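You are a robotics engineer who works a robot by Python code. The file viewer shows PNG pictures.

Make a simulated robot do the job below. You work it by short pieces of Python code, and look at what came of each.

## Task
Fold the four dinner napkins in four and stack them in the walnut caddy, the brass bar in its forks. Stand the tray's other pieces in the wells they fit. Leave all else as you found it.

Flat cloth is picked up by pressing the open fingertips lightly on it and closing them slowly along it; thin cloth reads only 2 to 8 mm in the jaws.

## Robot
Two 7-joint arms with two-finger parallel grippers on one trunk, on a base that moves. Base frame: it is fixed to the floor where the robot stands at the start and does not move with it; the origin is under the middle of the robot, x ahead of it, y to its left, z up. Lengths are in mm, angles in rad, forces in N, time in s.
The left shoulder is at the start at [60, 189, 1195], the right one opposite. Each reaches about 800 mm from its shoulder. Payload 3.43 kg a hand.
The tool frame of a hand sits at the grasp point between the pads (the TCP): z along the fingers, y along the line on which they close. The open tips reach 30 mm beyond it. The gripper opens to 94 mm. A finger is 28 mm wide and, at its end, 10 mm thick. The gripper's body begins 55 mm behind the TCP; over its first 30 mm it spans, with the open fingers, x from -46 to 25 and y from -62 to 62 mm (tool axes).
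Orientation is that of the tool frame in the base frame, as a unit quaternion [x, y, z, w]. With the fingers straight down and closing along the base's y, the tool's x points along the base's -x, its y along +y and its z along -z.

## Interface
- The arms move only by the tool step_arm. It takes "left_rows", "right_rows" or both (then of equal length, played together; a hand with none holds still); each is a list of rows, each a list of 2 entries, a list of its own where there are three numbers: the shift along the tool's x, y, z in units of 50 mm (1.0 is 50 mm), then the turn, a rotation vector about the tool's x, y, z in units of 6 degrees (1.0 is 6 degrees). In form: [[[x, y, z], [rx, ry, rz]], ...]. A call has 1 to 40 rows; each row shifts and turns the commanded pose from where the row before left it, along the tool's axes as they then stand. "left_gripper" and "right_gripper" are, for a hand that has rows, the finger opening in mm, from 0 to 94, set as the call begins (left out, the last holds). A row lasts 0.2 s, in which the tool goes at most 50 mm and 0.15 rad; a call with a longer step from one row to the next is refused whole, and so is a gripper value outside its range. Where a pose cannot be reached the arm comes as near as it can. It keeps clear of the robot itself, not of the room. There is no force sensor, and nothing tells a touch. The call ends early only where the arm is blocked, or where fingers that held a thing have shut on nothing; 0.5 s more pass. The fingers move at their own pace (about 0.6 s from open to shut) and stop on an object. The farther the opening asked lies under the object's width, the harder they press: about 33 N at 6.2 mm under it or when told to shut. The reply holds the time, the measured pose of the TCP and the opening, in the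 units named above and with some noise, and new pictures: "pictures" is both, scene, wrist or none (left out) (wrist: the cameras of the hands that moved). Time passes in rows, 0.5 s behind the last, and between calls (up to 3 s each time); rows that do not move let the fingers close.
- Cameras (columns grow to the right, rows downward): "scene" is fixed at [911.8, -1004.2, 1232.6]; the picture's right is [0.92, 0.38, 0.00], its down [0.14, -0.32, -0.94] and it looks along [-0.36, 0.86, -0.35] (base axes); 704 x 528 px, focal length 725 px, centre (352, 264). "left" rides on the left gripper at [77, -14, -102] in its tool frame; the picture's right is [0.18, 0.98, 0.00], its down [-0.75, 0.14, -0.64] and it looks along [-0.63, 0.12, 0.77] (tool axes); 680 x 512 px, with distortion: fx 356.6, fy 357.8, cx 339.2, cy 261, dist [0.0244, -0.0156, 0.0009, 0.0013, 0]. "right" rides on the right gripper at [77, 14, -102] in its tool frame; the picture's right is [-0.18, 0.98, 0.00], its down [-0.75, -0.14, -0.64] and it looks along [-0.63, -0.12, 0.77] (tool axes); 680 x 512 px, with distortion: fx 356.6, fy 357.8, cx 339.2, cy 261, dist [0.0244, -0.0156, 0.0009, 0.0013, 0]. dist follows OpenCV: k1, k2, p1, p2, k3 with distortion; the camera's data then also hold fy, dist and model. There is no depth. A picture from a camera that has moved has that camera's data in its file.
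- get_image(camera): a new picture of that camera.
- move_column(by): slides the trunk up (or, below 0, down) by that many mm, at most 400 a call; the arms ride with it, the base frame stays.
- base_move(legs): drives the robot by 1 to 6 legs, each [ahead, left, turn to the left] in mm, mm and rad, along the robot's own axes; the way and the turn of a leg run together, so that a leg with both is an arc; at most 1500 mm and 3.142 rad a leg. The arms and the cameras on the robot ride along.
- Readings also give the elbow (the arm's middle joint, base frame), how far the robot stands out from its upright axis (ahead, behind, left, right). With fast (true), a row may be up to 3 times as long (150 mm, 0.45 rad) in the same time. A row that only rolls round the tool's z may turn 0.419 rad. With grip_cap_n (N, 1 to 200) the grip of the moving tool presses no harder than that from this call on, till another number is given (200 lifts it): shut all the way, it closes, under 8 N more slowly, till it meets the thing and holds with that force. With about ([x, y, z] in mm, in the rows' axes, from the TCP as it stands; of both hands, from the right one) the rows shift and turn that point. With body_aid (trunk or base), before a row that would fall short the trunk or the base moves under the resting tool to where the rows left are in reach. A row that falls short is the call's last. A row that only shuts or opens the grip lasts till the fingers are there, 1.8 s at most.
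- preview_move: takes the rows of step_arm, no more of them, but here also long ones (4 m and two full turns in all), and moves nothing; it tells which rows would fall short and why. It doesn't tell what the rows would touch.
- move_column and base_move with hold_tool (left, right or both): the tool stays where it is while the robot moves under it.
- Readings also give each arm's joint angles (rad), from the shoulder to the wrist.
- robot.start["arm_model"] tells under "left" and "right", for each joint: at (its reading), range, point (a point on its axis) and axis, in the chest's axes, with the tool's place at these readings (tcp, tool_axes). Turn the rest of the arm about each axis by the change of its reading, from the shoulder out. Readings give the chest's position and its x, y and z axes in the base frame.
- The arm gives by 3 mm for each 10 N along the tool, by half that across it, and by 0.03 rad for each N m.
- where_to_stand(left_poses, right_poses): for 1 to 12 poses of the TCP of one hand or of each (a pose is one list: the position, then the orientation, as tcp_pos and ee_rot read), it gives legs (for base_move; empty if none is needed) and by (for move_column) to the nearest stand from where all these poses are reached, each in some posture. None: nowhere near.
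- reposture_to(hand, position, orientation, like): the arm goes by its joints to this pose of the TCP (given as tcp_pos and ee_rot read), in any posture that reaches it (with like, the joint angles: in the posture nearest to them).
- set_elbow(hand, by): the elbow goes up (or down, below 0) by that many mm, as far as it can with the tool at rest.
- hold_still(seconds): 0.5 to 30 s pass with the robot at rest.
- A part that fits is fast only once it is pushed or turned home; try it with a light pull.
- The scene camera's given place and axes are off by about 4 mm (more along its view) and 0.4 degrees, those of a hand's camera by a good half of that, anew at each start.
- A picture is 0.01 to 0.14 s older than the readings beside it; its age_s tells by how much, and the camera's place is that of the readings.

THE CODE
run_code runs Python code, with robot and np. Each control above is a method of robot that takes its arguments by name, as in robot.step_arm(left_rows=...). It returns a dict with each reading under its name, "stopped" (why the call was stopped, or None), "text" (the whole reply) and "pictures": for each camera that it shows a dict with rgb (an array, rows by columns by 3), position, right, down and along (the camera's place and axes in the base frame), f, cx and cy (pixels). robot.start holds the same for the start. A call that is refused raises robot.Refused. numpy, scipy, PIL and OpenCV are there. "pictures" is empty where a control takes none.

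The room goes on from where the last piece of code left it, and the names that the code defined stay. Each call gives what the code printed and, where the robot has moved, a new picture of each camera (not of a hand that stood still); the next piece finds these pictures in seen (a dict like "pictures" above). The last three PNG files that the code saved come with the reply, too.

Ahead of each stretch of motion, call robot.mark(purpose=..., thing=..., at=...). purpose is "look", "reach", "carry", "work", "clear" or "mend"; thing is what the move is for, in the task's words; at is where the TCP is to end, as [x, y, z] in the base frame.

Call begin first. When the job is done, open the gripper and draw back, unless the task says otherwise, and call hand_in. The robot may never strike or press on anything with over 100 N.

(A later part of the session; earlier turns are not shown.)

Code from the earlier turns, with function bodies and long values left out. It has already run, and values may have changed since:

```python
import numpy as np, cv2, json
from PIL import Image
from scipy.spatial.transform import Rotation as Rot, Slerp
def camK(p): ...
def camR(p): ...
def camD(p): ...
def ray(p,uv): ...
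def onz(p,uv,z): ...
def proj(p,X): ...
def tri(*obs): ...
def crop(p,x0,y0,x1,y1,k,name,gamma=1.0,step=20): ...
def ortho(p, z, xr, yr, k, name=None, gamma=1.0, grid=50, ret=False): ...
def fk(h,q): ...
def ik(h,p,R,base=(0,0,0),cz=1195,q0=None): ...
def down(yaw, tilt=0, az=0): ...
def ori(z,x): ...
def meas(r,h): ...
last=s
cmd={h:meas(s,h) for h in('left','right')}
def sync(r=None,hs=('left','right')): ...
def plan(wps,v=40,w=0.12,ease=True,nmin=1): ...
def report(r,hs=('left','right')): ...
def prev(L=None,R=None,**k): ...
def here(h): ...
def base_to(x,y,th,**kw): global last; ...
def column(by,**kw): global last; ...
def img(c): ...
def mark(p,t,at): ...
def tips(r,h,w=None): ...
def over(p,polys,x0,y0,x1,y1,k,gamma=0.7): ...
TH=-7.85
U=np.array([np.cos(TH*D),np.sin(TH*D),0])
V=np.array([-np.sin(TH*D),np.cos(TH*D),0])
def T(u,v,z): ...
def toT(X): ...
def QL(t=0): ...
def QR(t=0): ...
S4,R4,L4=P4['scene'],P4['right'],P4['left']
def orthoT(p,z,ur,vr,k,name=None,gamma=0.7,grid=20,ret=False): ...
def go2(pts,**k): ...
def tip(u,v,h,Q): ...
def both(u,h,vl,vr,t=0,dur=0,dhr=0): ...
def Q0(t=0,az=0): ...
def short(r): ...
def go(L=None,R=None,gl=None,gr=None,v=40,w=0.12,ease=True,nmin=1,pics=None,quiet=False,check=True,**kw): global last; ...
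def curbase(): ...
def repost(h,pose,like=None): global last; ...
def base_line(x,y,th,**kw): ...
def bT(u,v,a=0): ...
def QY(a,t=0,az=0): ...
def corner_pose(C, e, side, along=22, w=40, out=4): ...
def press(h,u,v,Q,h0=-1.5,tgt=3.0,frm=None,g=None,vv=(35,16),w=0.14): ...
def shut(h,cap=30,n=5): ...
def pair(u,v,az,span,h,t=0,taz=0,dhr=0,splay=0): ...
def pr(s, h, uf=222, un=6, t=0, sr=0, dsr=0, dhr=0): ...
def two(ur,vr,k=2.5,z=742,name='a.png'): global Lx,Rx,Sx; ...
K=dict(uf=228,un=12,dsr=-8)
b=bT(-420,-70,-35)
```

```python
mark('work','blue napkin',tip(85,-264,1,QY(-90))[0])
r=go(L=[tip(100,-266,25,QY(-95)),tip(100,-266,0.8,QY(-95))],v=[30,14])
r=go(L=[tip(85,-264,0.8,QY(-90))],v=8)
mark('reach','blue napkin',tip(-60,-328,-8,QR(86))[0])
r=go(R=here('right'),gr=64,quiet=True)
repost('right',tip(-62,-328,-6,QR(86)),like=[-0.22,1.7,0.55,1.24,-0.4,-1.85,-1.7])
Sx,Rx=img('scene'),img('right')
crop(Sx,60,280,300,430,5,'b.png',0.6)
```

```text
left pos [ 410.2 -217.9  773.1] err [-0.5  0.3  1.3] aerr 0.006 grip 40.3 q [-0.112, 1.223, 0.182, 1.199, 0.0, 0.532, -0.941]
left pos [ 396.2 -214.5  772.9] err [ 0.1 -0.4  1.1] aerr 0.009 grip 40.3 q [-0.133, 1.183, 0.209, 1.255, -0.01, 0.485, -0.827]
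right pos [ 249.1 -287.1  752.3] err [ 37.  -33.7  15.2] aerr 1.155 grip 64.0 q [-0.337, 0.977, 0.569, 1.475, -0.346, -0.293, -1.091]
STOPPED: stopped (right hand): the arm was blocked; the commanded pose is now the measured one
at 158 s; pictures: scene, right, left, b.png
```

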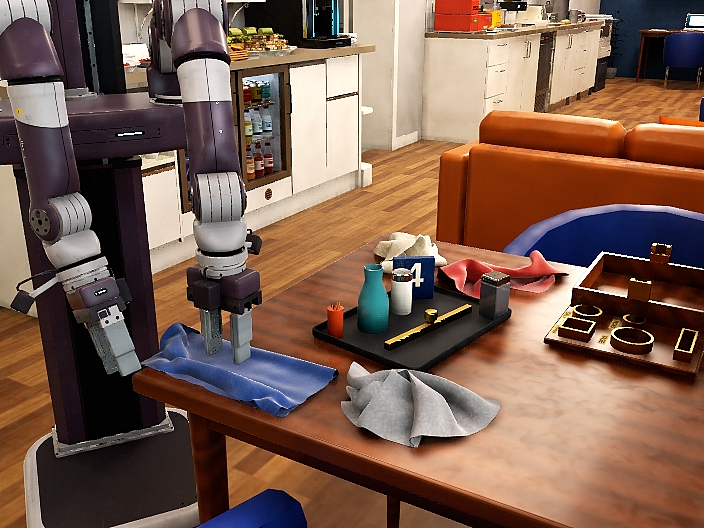

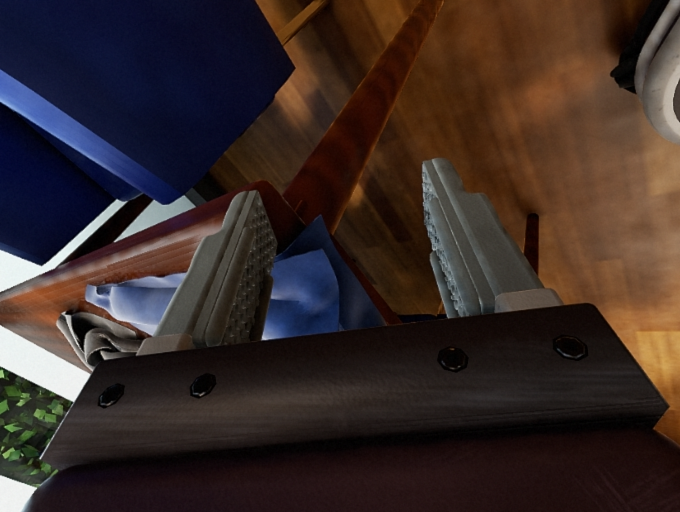

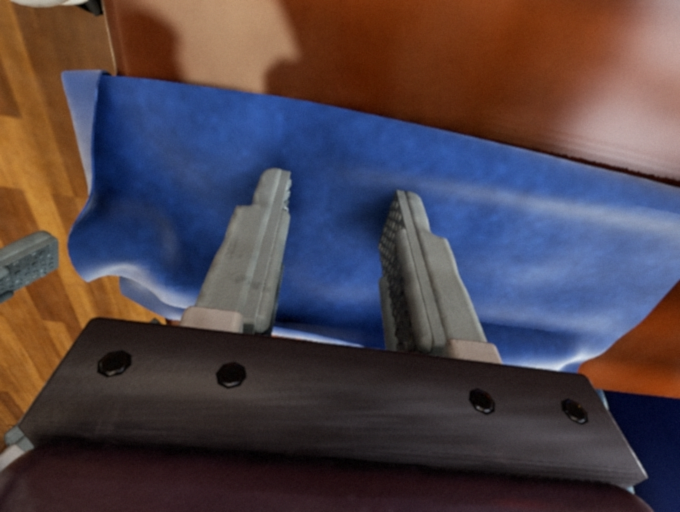

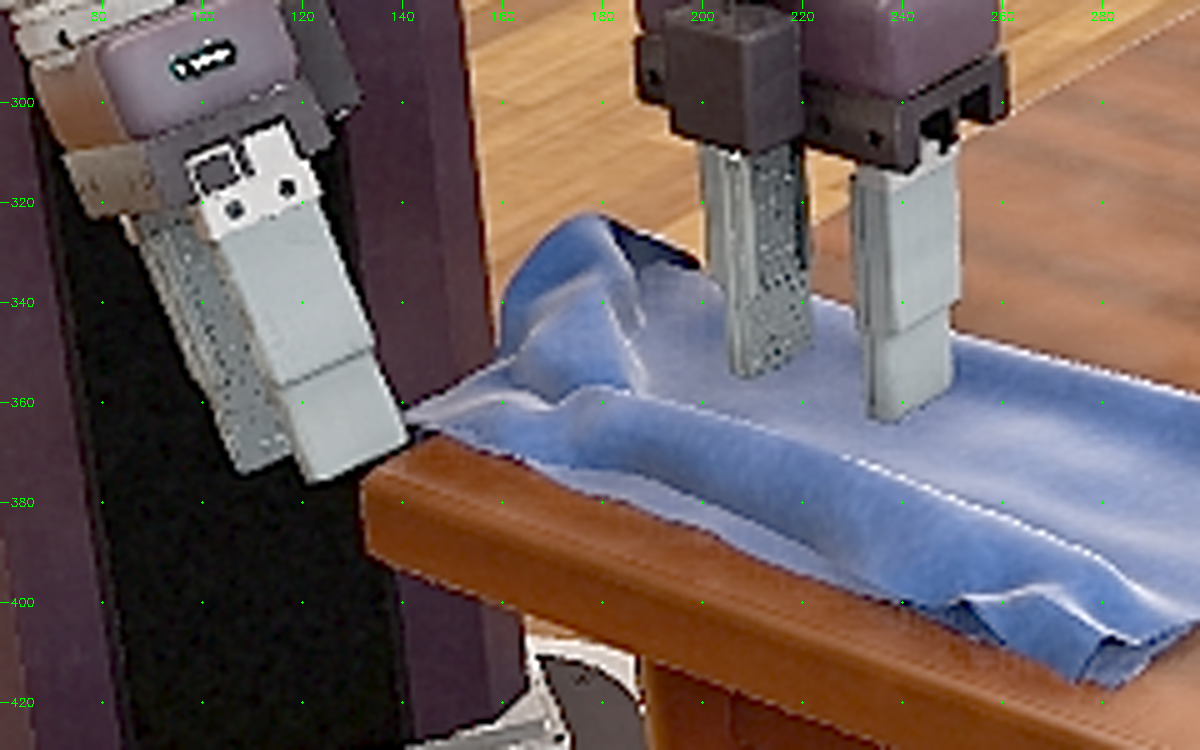

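```python
print(last['text'][:300]); print(toT(cmd['right'][0]),cmd['right'][1].as_matrix().round(2))
Qn=cmd['right'][1]; Qm=Slerp([0,1],Rot.concatenate([Qn,QR(85)]))(0.45)
mark('reach','blue napkin',tip(-58,-325,-8,QR(85))[0])
r=go(R=[tip(-75,-340,-12,Qm),tip(-58,-325,-8,QR(85))],w=0.13)
Sx,Rx=img('scene'),img('right')
crop(Sx,40,280,280,430,5,'b.png',0.6)
```

```text
clock: 158.2
left_tcp_pos: [395.8, -214.2, 773.2]
left_ee_rot: [0.755, 0.655, 0.002, 0.001]
left_grip_width: 40.3
left_joint angles: [-0.131, 1.183, 0.209, 1.255, -0.007, 0.489, -0.831]
left_elbow: [291.9, -91.0, 1201.9]
right_tcp_pos: [249.1, -287.1, 752.3]
right_ee_rot: [-0.484, 0.851, -0.126, 0.1
[ -50.7 -356.4  752.3] [[-0.5 -0.8  0.4]
 [-0.9  0.5 -0.1]
 [-0.1 -0.4 -0.9]]
right pos [ 216.7 -250.9  736.6] err [0.2 0.1 1. ] aerr 0.002 grip 64.0 q [-0.269, 1.456, 0.951, 1.012, -0.342, -1.751, -1.665]
at 160 s; pictures: scene, right, b.png
```

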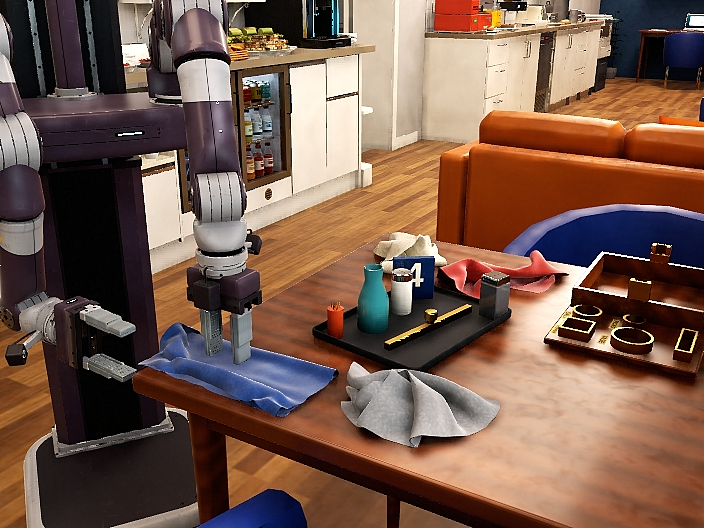

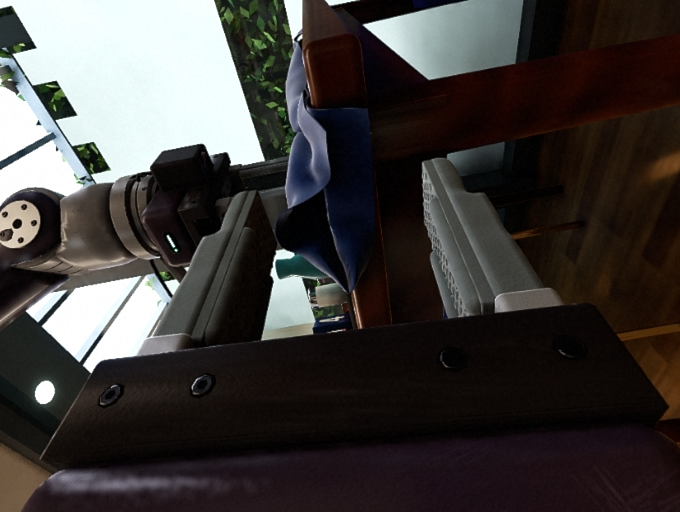

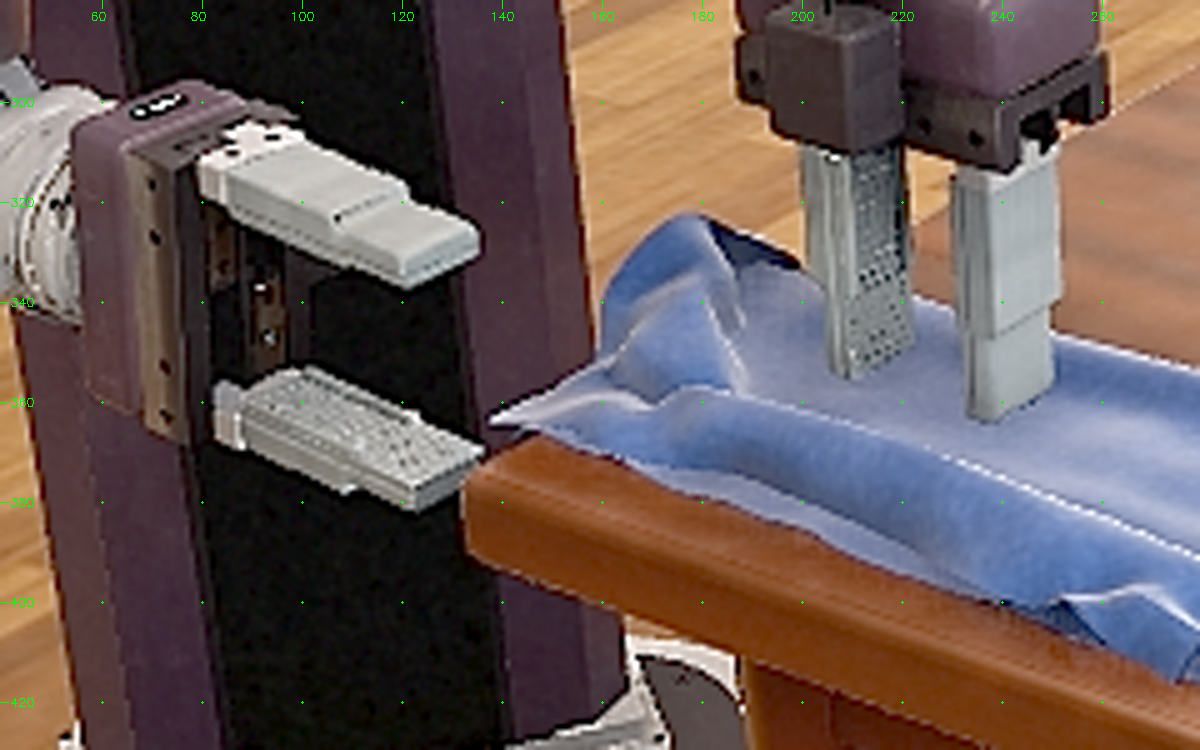

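```python
crop(Rx,240,20,460,340,4,'a.png',0.5)
Lx=img('left')
print(toT(tri((Rx,(299,131)),(Sx,(137.5,363.5)))[0]),tri((Rx,(299,131)),(Sx,(137.5,363.5)))[1])
def onv(p,uv,v):
    o,d=ray(p,uv); return toT(o+d*(v-toT(o)[1])/(d@V))
def onu(p,uv,u):
    o,d=ray(p,uv); return toT(o+d*(u-toT(o)[0])/(d@U))
for v_ in (-330,-340): print(v_,onv(Rx,(368,108),v_),onv(Rx,(299,131),v_),onv(Rx,(310,108),v_))
print('table',onu(Rx,(308,45),0),onu(Rx,(358,38),0),'fold',onu(Rx,(350,292),-15),onu(Rx,(277,225),-5))
```

```text
[ -17.2 -346.7  743.5] [2.1, 2.1]
-330 [  43.7 -330.   704.9] [  29.7 -330.   749.6] [  70.8 -330.   741.8]
-340 [  11.8 -340.   708.3] [  -0.3 -340.   747. ] [  35.2 -340.   740.2]
table [   0.  -376.7  733.1] [   0.  -374.9  710.1] fold [ -15.  -231.8  739.2] [  -5.  -289.5  773.9]
at 160 s; pictures: a.png
```

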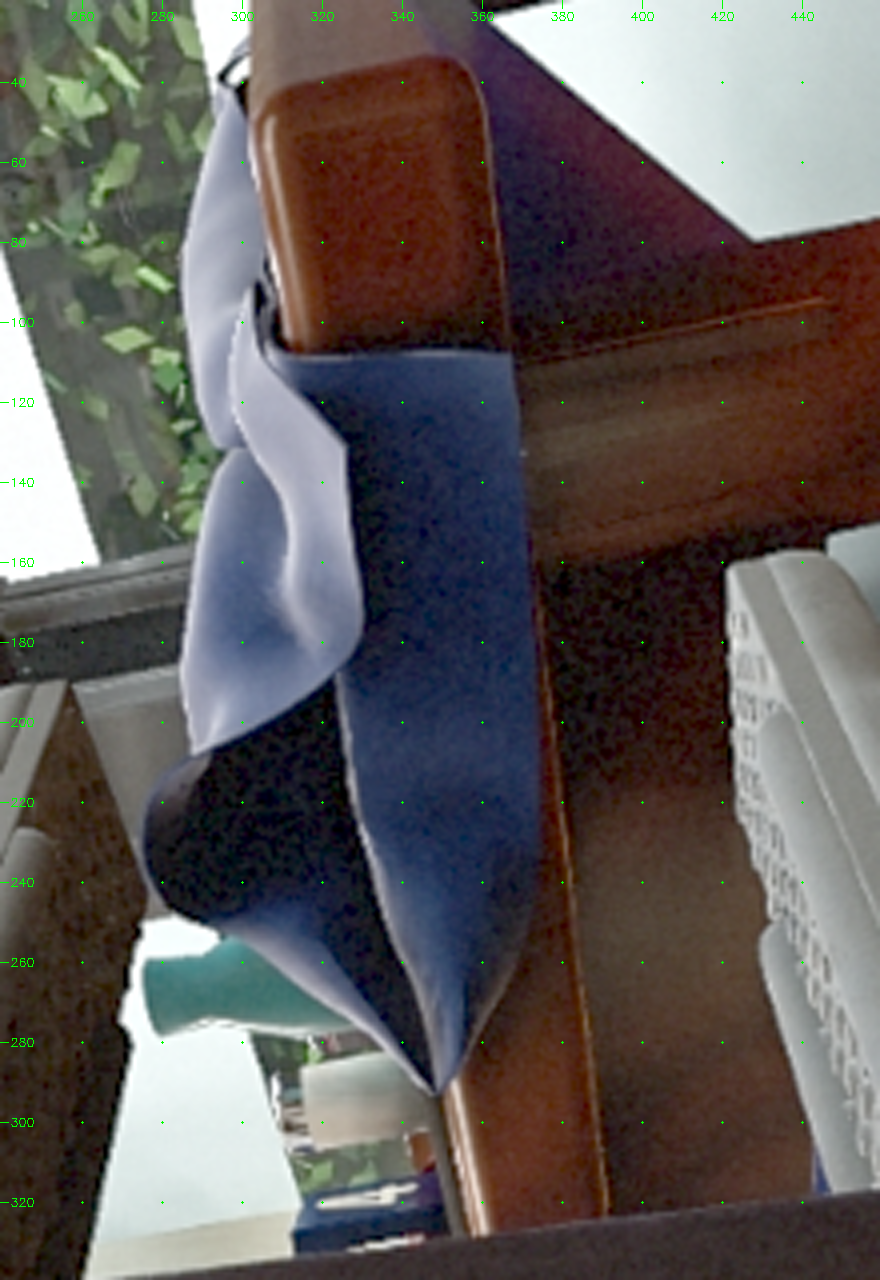

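```python
mark('work','blue napkin',tip(102,-264,1,QY(-90))[0])
r=go(L=[tip(102,-264,0.8,QY(-90))],R=[tip(-40,-330,0,QR(87))],v=10)
Rx=img('right');crop(Rx,200,0,460,340,3,'a.png',0.5)
```

```text
left pos [ 413.4 -216.9  773.5] err [ 0.4 -0.4  1.7] aerr 0.005 grip 40.3 q [-0.108, 1.225, 0.18, 1.19, -0.007, 0.543, -0.853]
right pos [ 233.7 -258.5  742.6] err [ 0.1 -0.1  0. ] aerr 0.004 grip 64.0 q [-0.272, 1.463, 0.922, 0.984, -0.339, -1.733, -1.644]
at 161 s; pictures: scene, right, left, a.png
```

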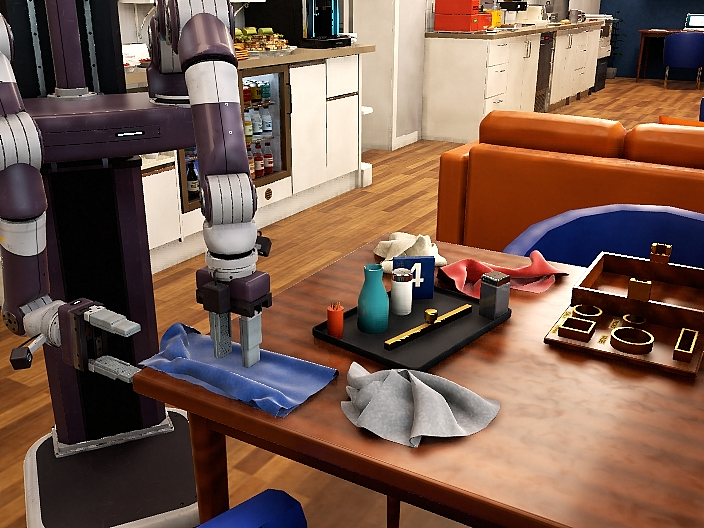

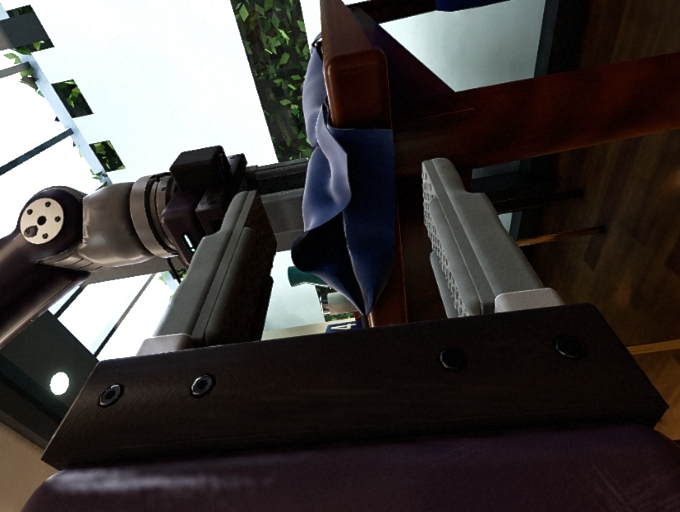

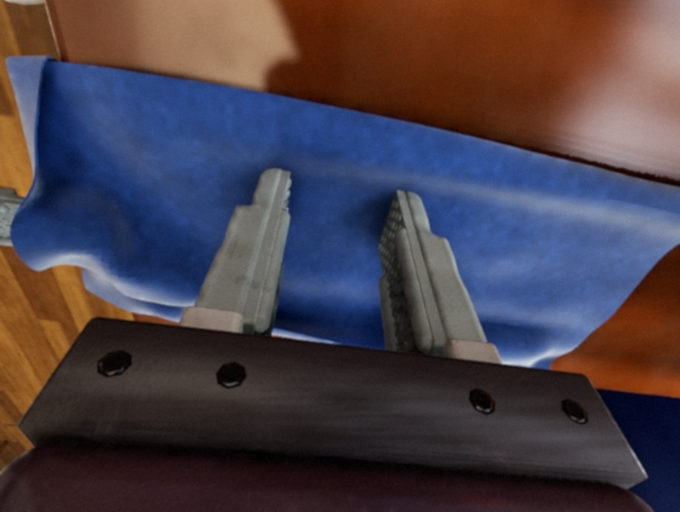

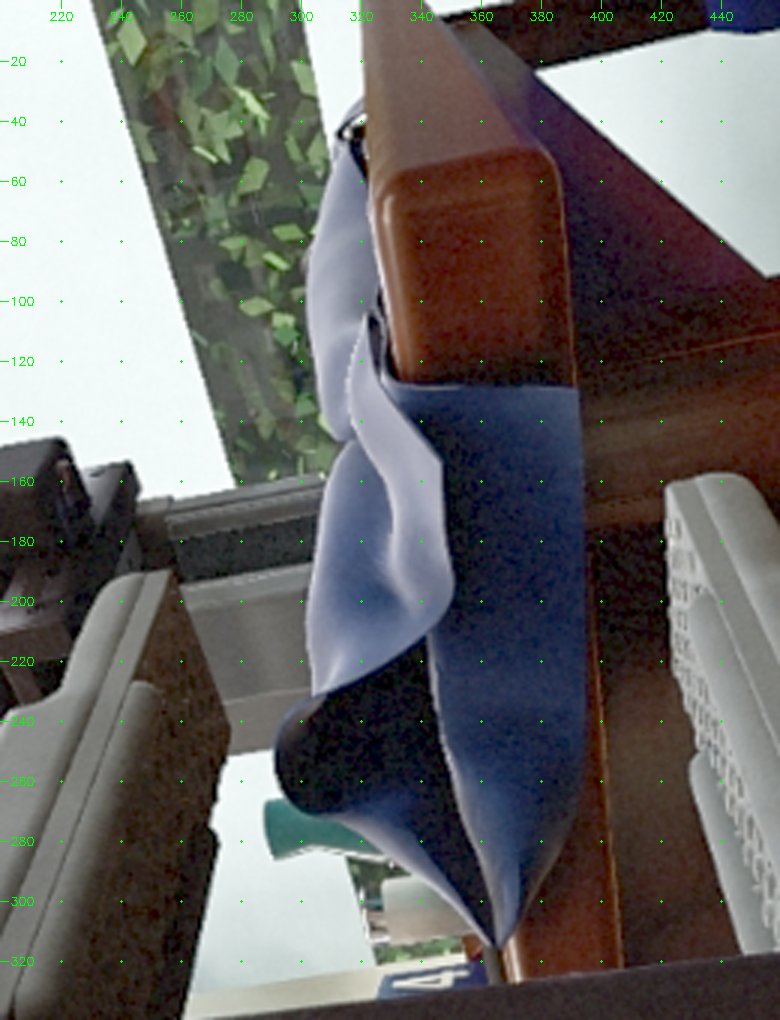

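```python
r=go(L=[tip(102,-264,-1.2,QY(-90))],v=10)
r=go(L=[tip(119,-264,-1.2,QY(-90))],v=8)
Rx=img('right');crop(Rx,200,0,460,340,3,'a.png',0.5)
```

```text
left pos [ 413.1 -217.2  773. ] err [ 0.1 -0.7  3.2] aerr 0.007 grip 40.3 q [-0.108, 1.227, 0.182, 1.19, -0.009, 0.539, -0.852]
left pos [ 429.  -220.   772.9] err [-0.8 -1.2  3.1] aerr 0.007 grip 40.3 q [-0.087, 1.272, 0.15, 1.122, -0.009, 0.592, -0.873]
at 163 s; pictures: scene, left, a.png
```

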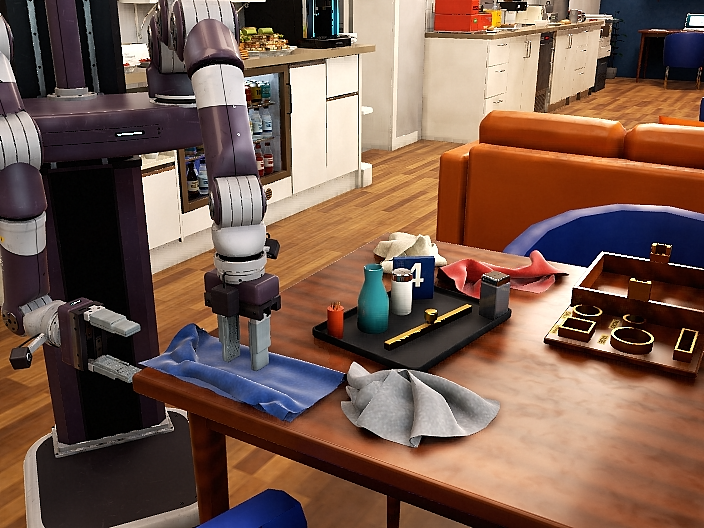

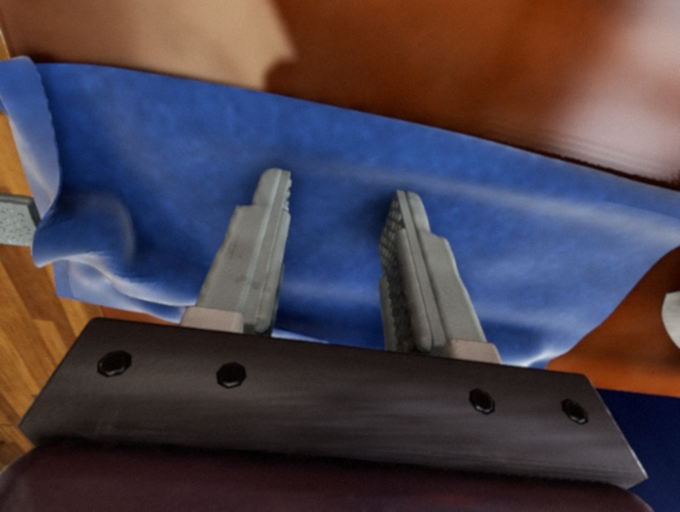

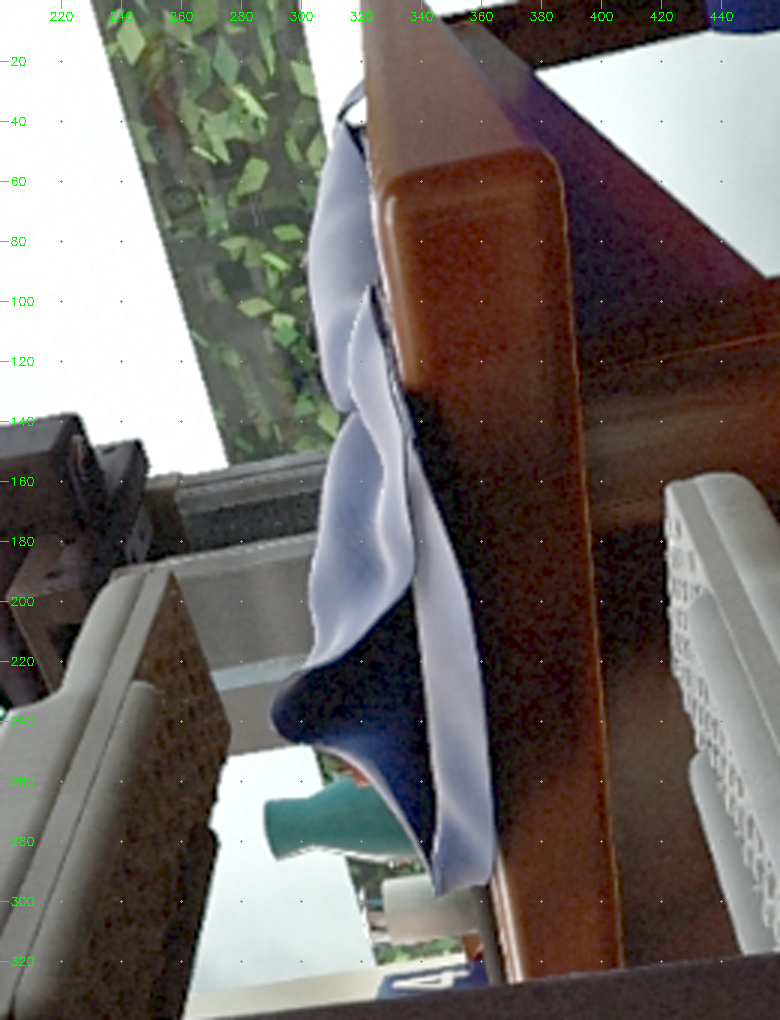

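```python
mark('reach','blue napkin',tip(-7,-334,12,QR(88))[0])
r=go(R=[tip(-20,-334,2,QR(88)),tip(-7,-334,5,QR(88)),tip(-7,-334,13,QR(88))],gr=36,v=10)
Rx=img('right');crop(Rx,220,60,460,340,3,'a.png',0.5)
```

```text
right pos [ 265.6 -266.8  755.4] err [-0.1  0.   0.4] aerr 0.004 grip 35.5 q [-0.3, 1.436, 0.876, 0.969, -0.309, -1.67, -1.609]
at 165 s; pictures: scene, right, a.png
```

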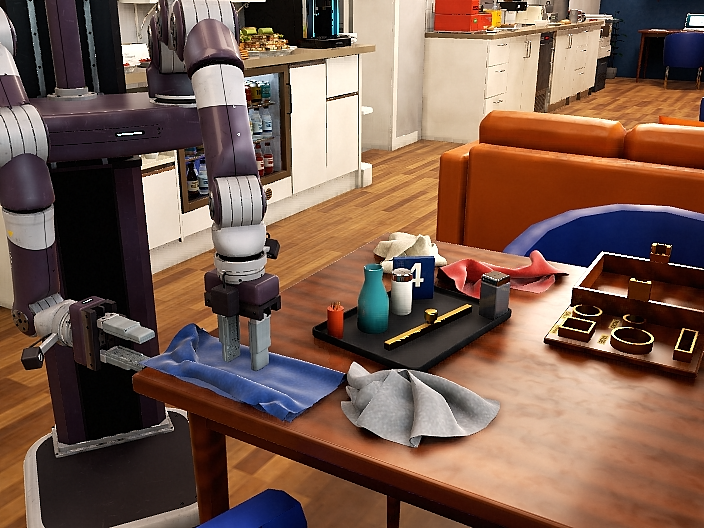

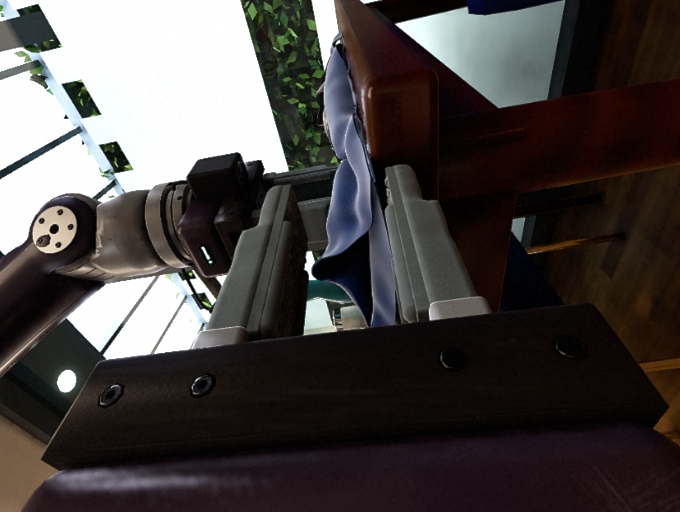

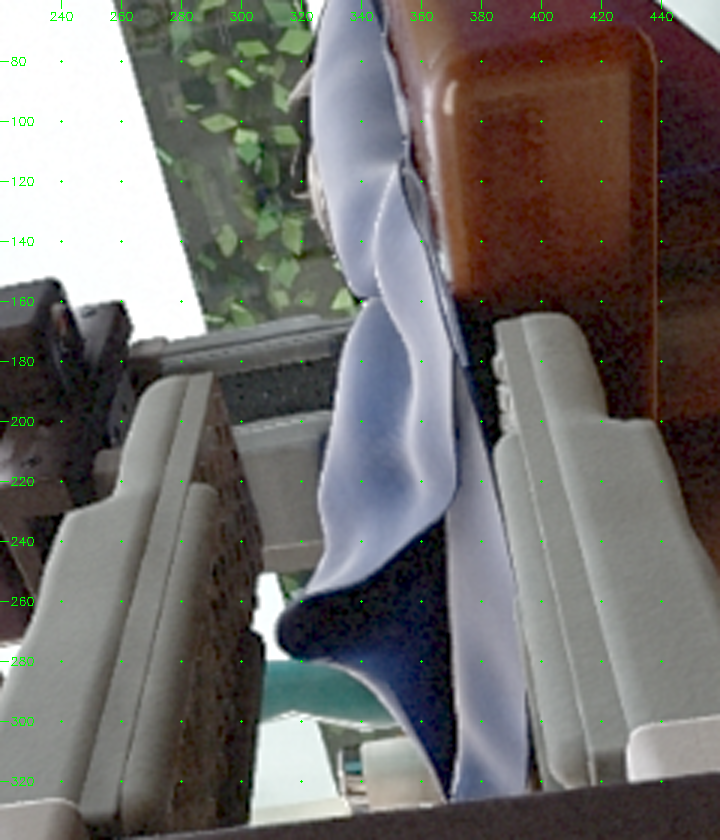

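```python
mark('work','blue napkin',tip(96,-264,-1,QY(-90))[0])
r=go(L=[tip(95,-264,-1.2,QY(-90))],R=[tip(-6,-334,14.5,QR(88))],v=8)
Rx=img('right');crop(Rx,220,60,460,340,3,'a.png',0.5)
```

```text
left pos [ 406.7 -216.3  773.1] err [ 0.6 -0.8  3.3] aerr 0.009 grip 40.3 q [-0.119, 1.206, 0.199, 1.215, -0.01, 0.511, -0.84]
right pos [ 266.4 -267.2  756.4] err [-0.3 -0.2 -0.1] aerr 0.004 grip 35.5 q [-0.298, 1.433, 0.878, 0.97, -0.311, -1.669, -1.609]
at 166 s; pictures: scene, left, a.png
```

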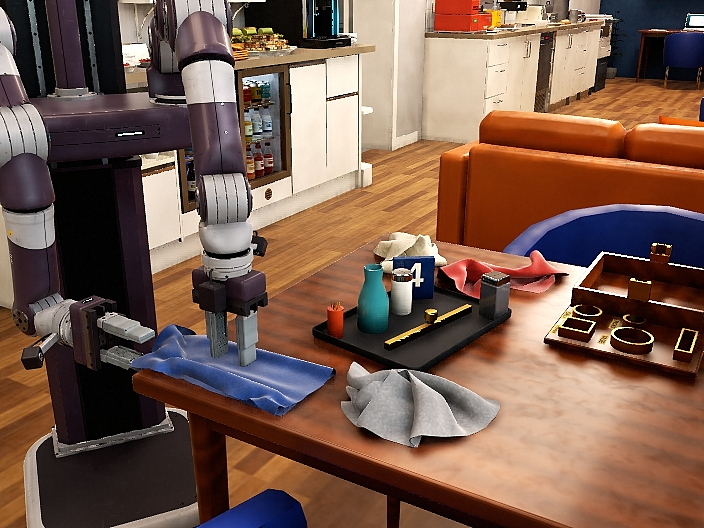

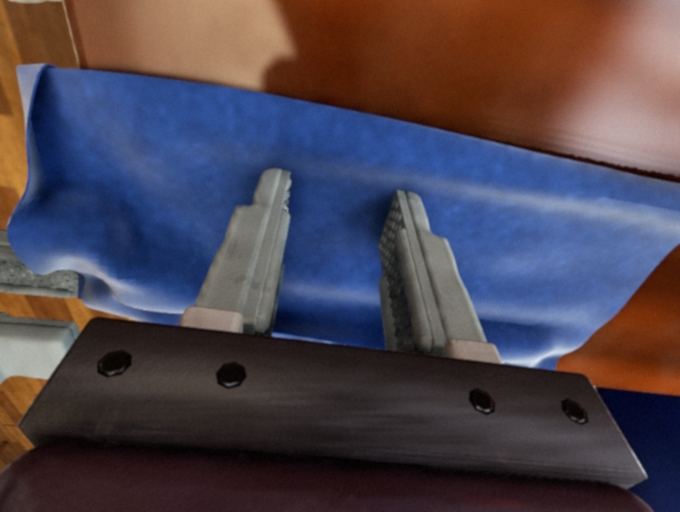

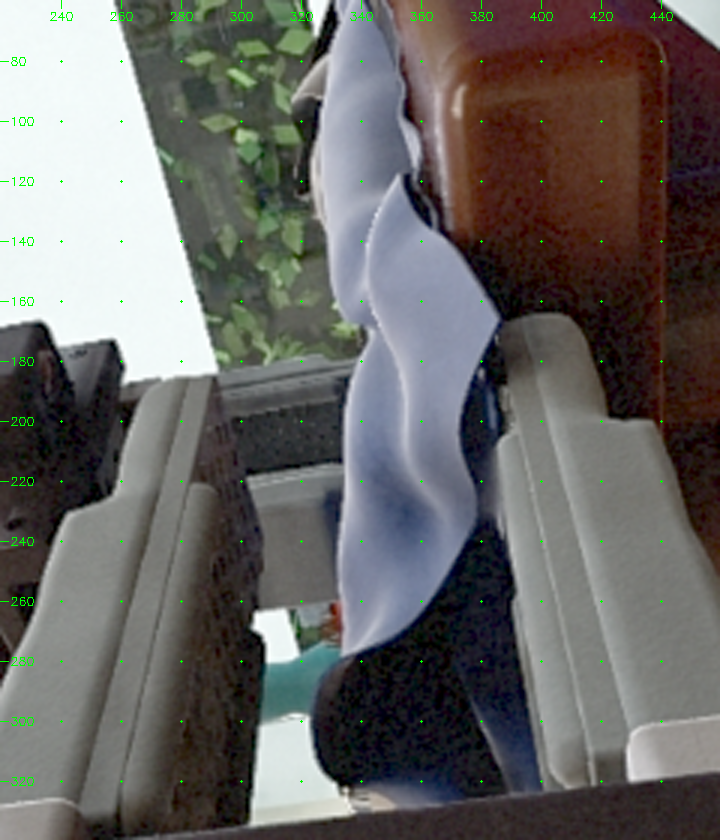

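```python
Lx,Sx,Rx=img('left'),img('scene'),img('right')
crop(Lx,0,180,180,400,5,'a.png',0.6)
crop(Sx,95,305,215,400,9,'b.png',0.5)
crop(Rx,320,110,450,330,5,'c.png',0.35)
```

```text
at 166 s; pictures: a.png, b.png, c.png
```

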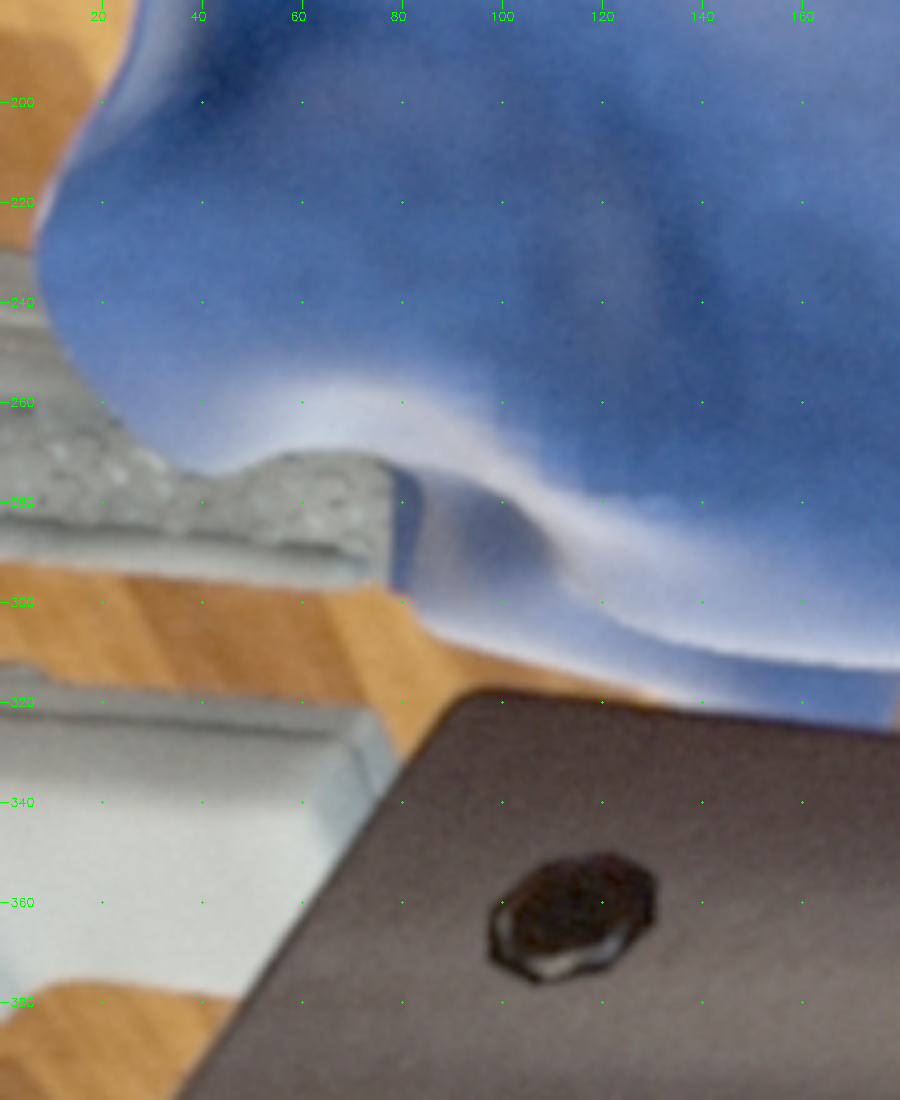

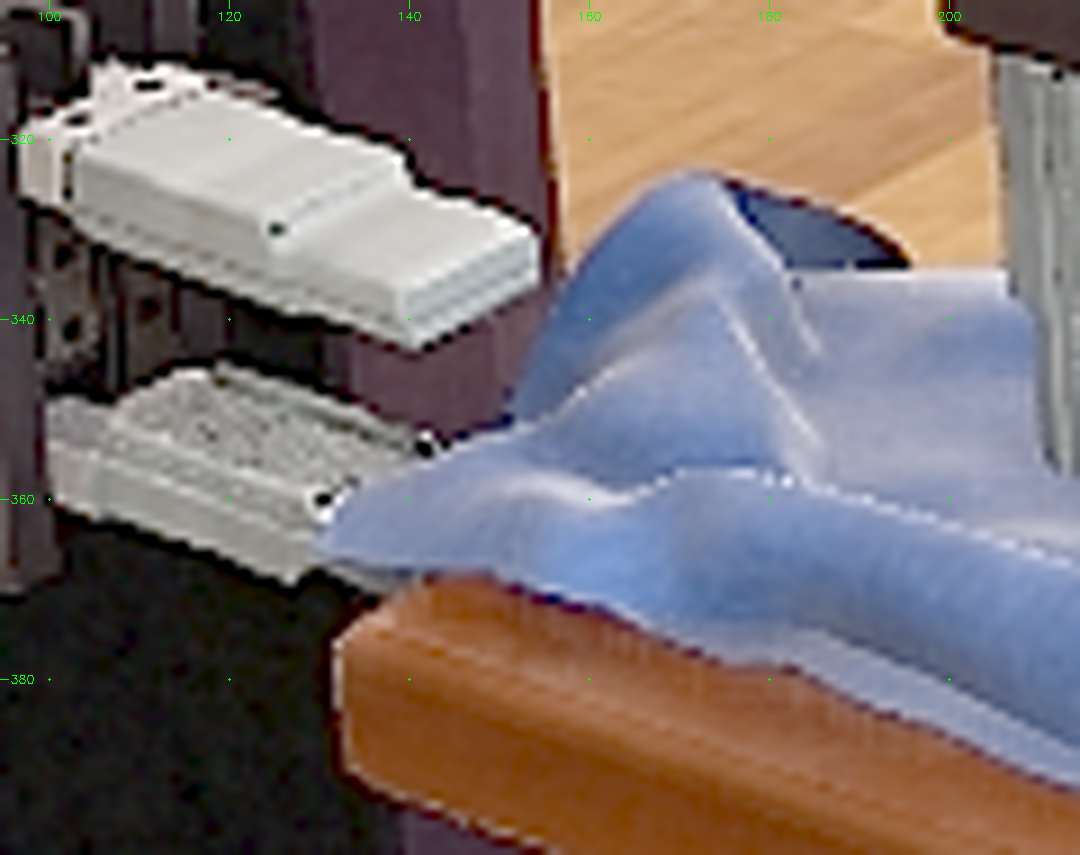

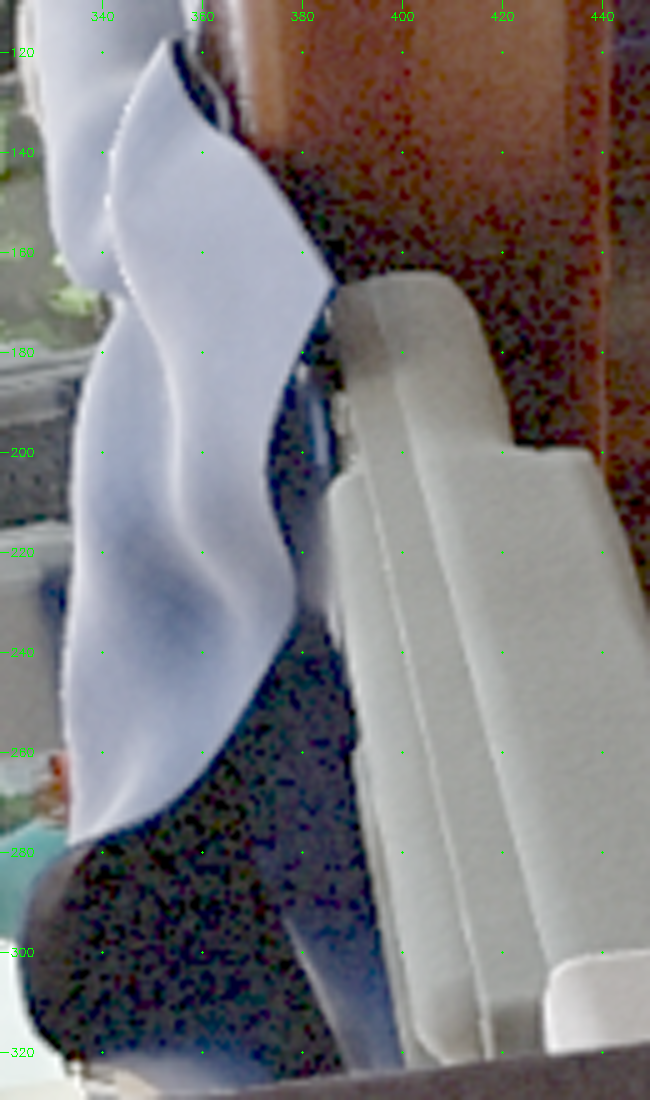

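```python
mark('reach','blue napkin',tip(-6,-334,6,QR(88))[0])
r=go(R=[tip(-6,-334,6,QR(88))],gr=0,nmin=4,ease=False,grip_cap_n=20)
mark('reach','blue napkin',tip(10,-225,80,QL())[0])
r=go(L=[tip(90,-260,35,QL()),tip(15,-222,80,QL())],v=30)
Lx,Sx=img('left'),img('scene')
orthoT(Lx,750,(-70,110),(-380,-180),4,'a.png',0.6)
crop(Sx,95,290,245,400,7,'b.png',0.5)
```

```text
right pos [ 266.7 -267.3  748.9] err [-0.  -0.3  0.9] aerr 0.003 grip 5.5 q [-0.3, 1.47, 0.86, 0.939, -0.309, -1.662, -1.613]
left pos [ 331.8 -162.4  851.8] err [-0.7  0.6  0.8] aerr 0.009 grip 40.3 q [-0.173, 0.754, 0.354, 1.703, -0.01, 0.321, -0.787]
at 169 s; pictures: scene, right, left, a.png, b.png
```

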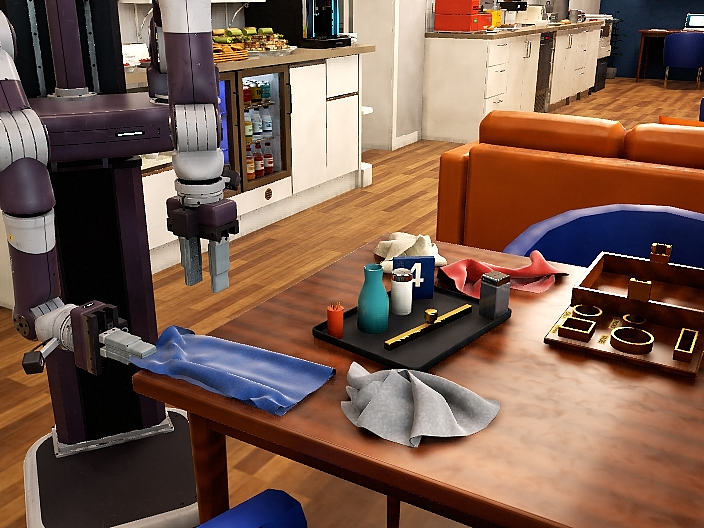

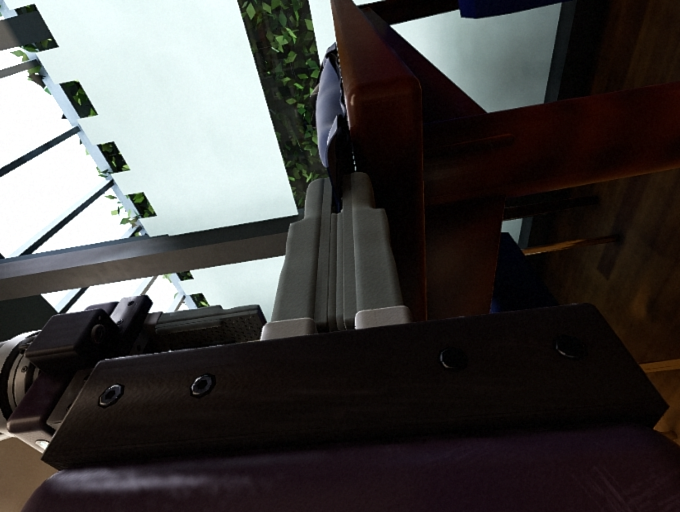

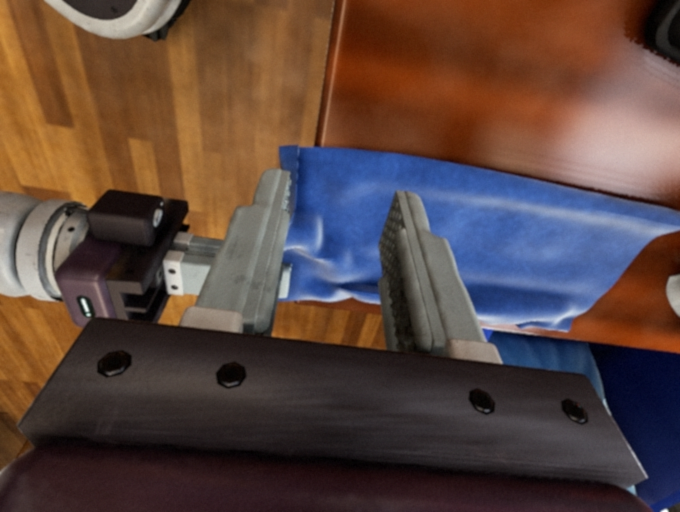

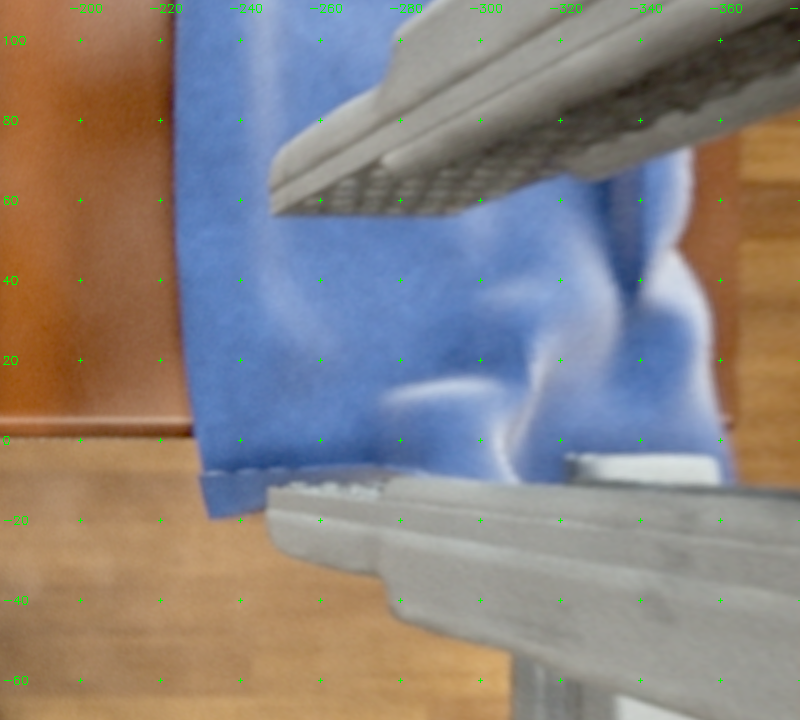

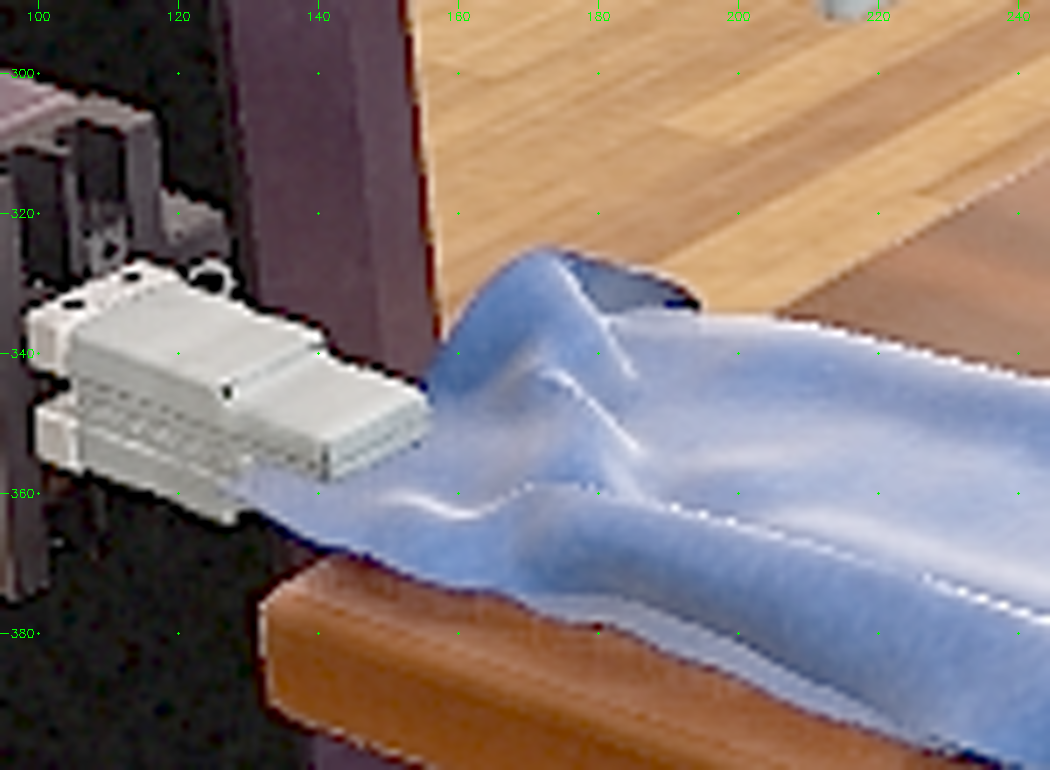

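```python
a=tri((Sx,(194,333)),(Lx,(280,147)));print(toT(a[0]),a[1])
mark('reach','blue napkin',tip(1,-241,-1,QL())[0])
press('left',0,-241,QL(),g=40,h0=-1.2)
r=go(L=[tip(7,-241,-1.2,QL())],gl=0,nmin=5,ease=False,grip_cap_n=20)
crop(img('scene'),95,290,245,400,7,'b.png',0.5)
```

```text
[ -17.4 -234.3  742.2] [2.8, 2.8]
left pos [ 315.  -179.9  772.9] err [-0.1 -0.2  3.1] aerr 0.009 grip 40.3 q [-0.234, 0.981, 0.387, 1.538, -0.016, 0.225, -0.719]
left pos [ 319.9 -181.2  773. ] err [-2.1 -0.5  3.2] aerr 0.006 grip 9.6 q [-0.225, 0.993, 0.377, 1.518, -0.017, 0.248, -0.723]
at 172 s; pictures: scene, left, b.png
```

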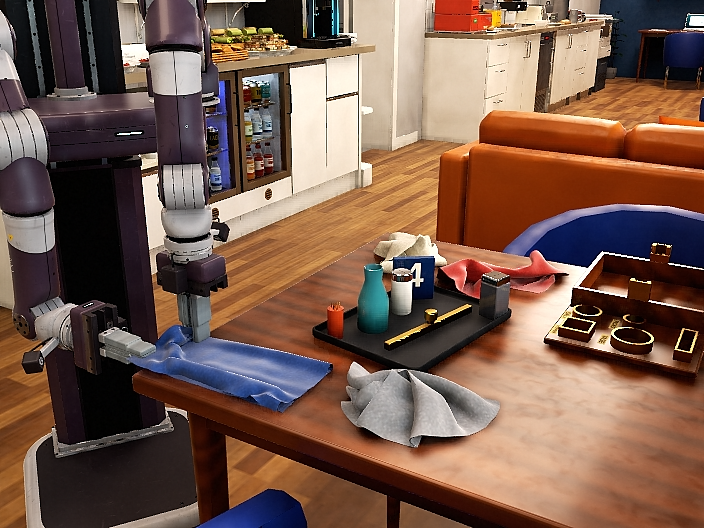

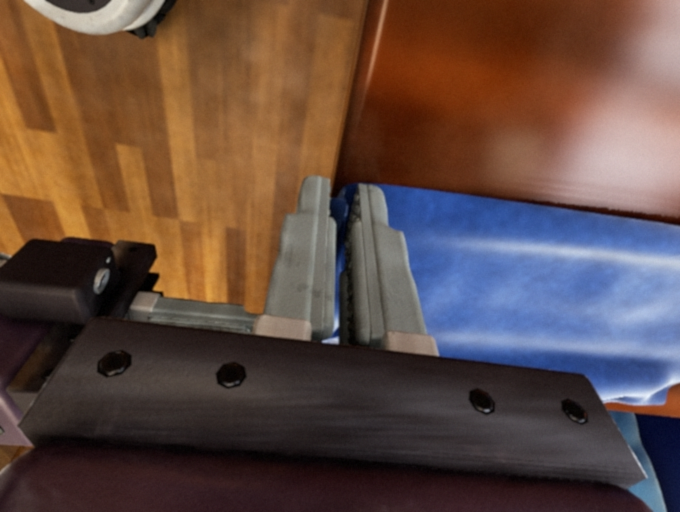

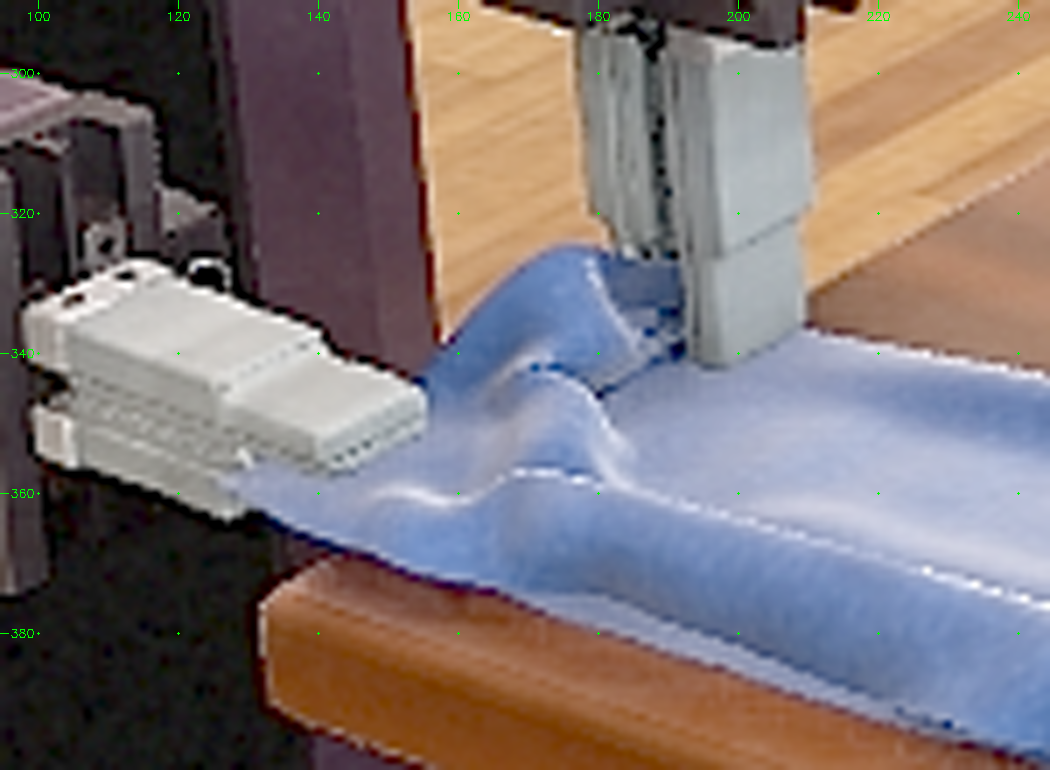

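```python
mark('carry','blue napkin',tip(20,-290,60,QL())[0])
r=go(L=[tip(10,-238,25,QL()),tip(22,-234,65,QL())],R=[tip(-2,-334,28,QR(82)),tip(18,-334,65,down(TH+86,65,TH-4))],v=18,w=0.12)
crop(img('scene'),95,230,345,420,5,'a.png',0.5)
a=orthoT(R4,250,(-600,50),(-450,250),1,None,0.6,50,True);b=orthoT(L4,250,(-600,50),(-450,250),1,None,0.6,50,True)
Image.fromarray(np.hstack([b,a])).save('b.png')
```

```text
left pos [ 337.7 -175.6  836.9] err [-0.1  0.2  0.9] aerr 0.009 grip 3.0 q [-0.18, 0.819, 0.354, 1.62, -0.002, 0.34, -0.787]
right pos [ 293.7 -268.5  819.9] err [0.1 0.2 1.2] aerr 0.005 grip 2.2 q [-0.396, 0.894, 0.892, 1.417, -0.141, -1.197, -1.574]
at 173 s; pictures: scene, right, left, a.png, b.png
```

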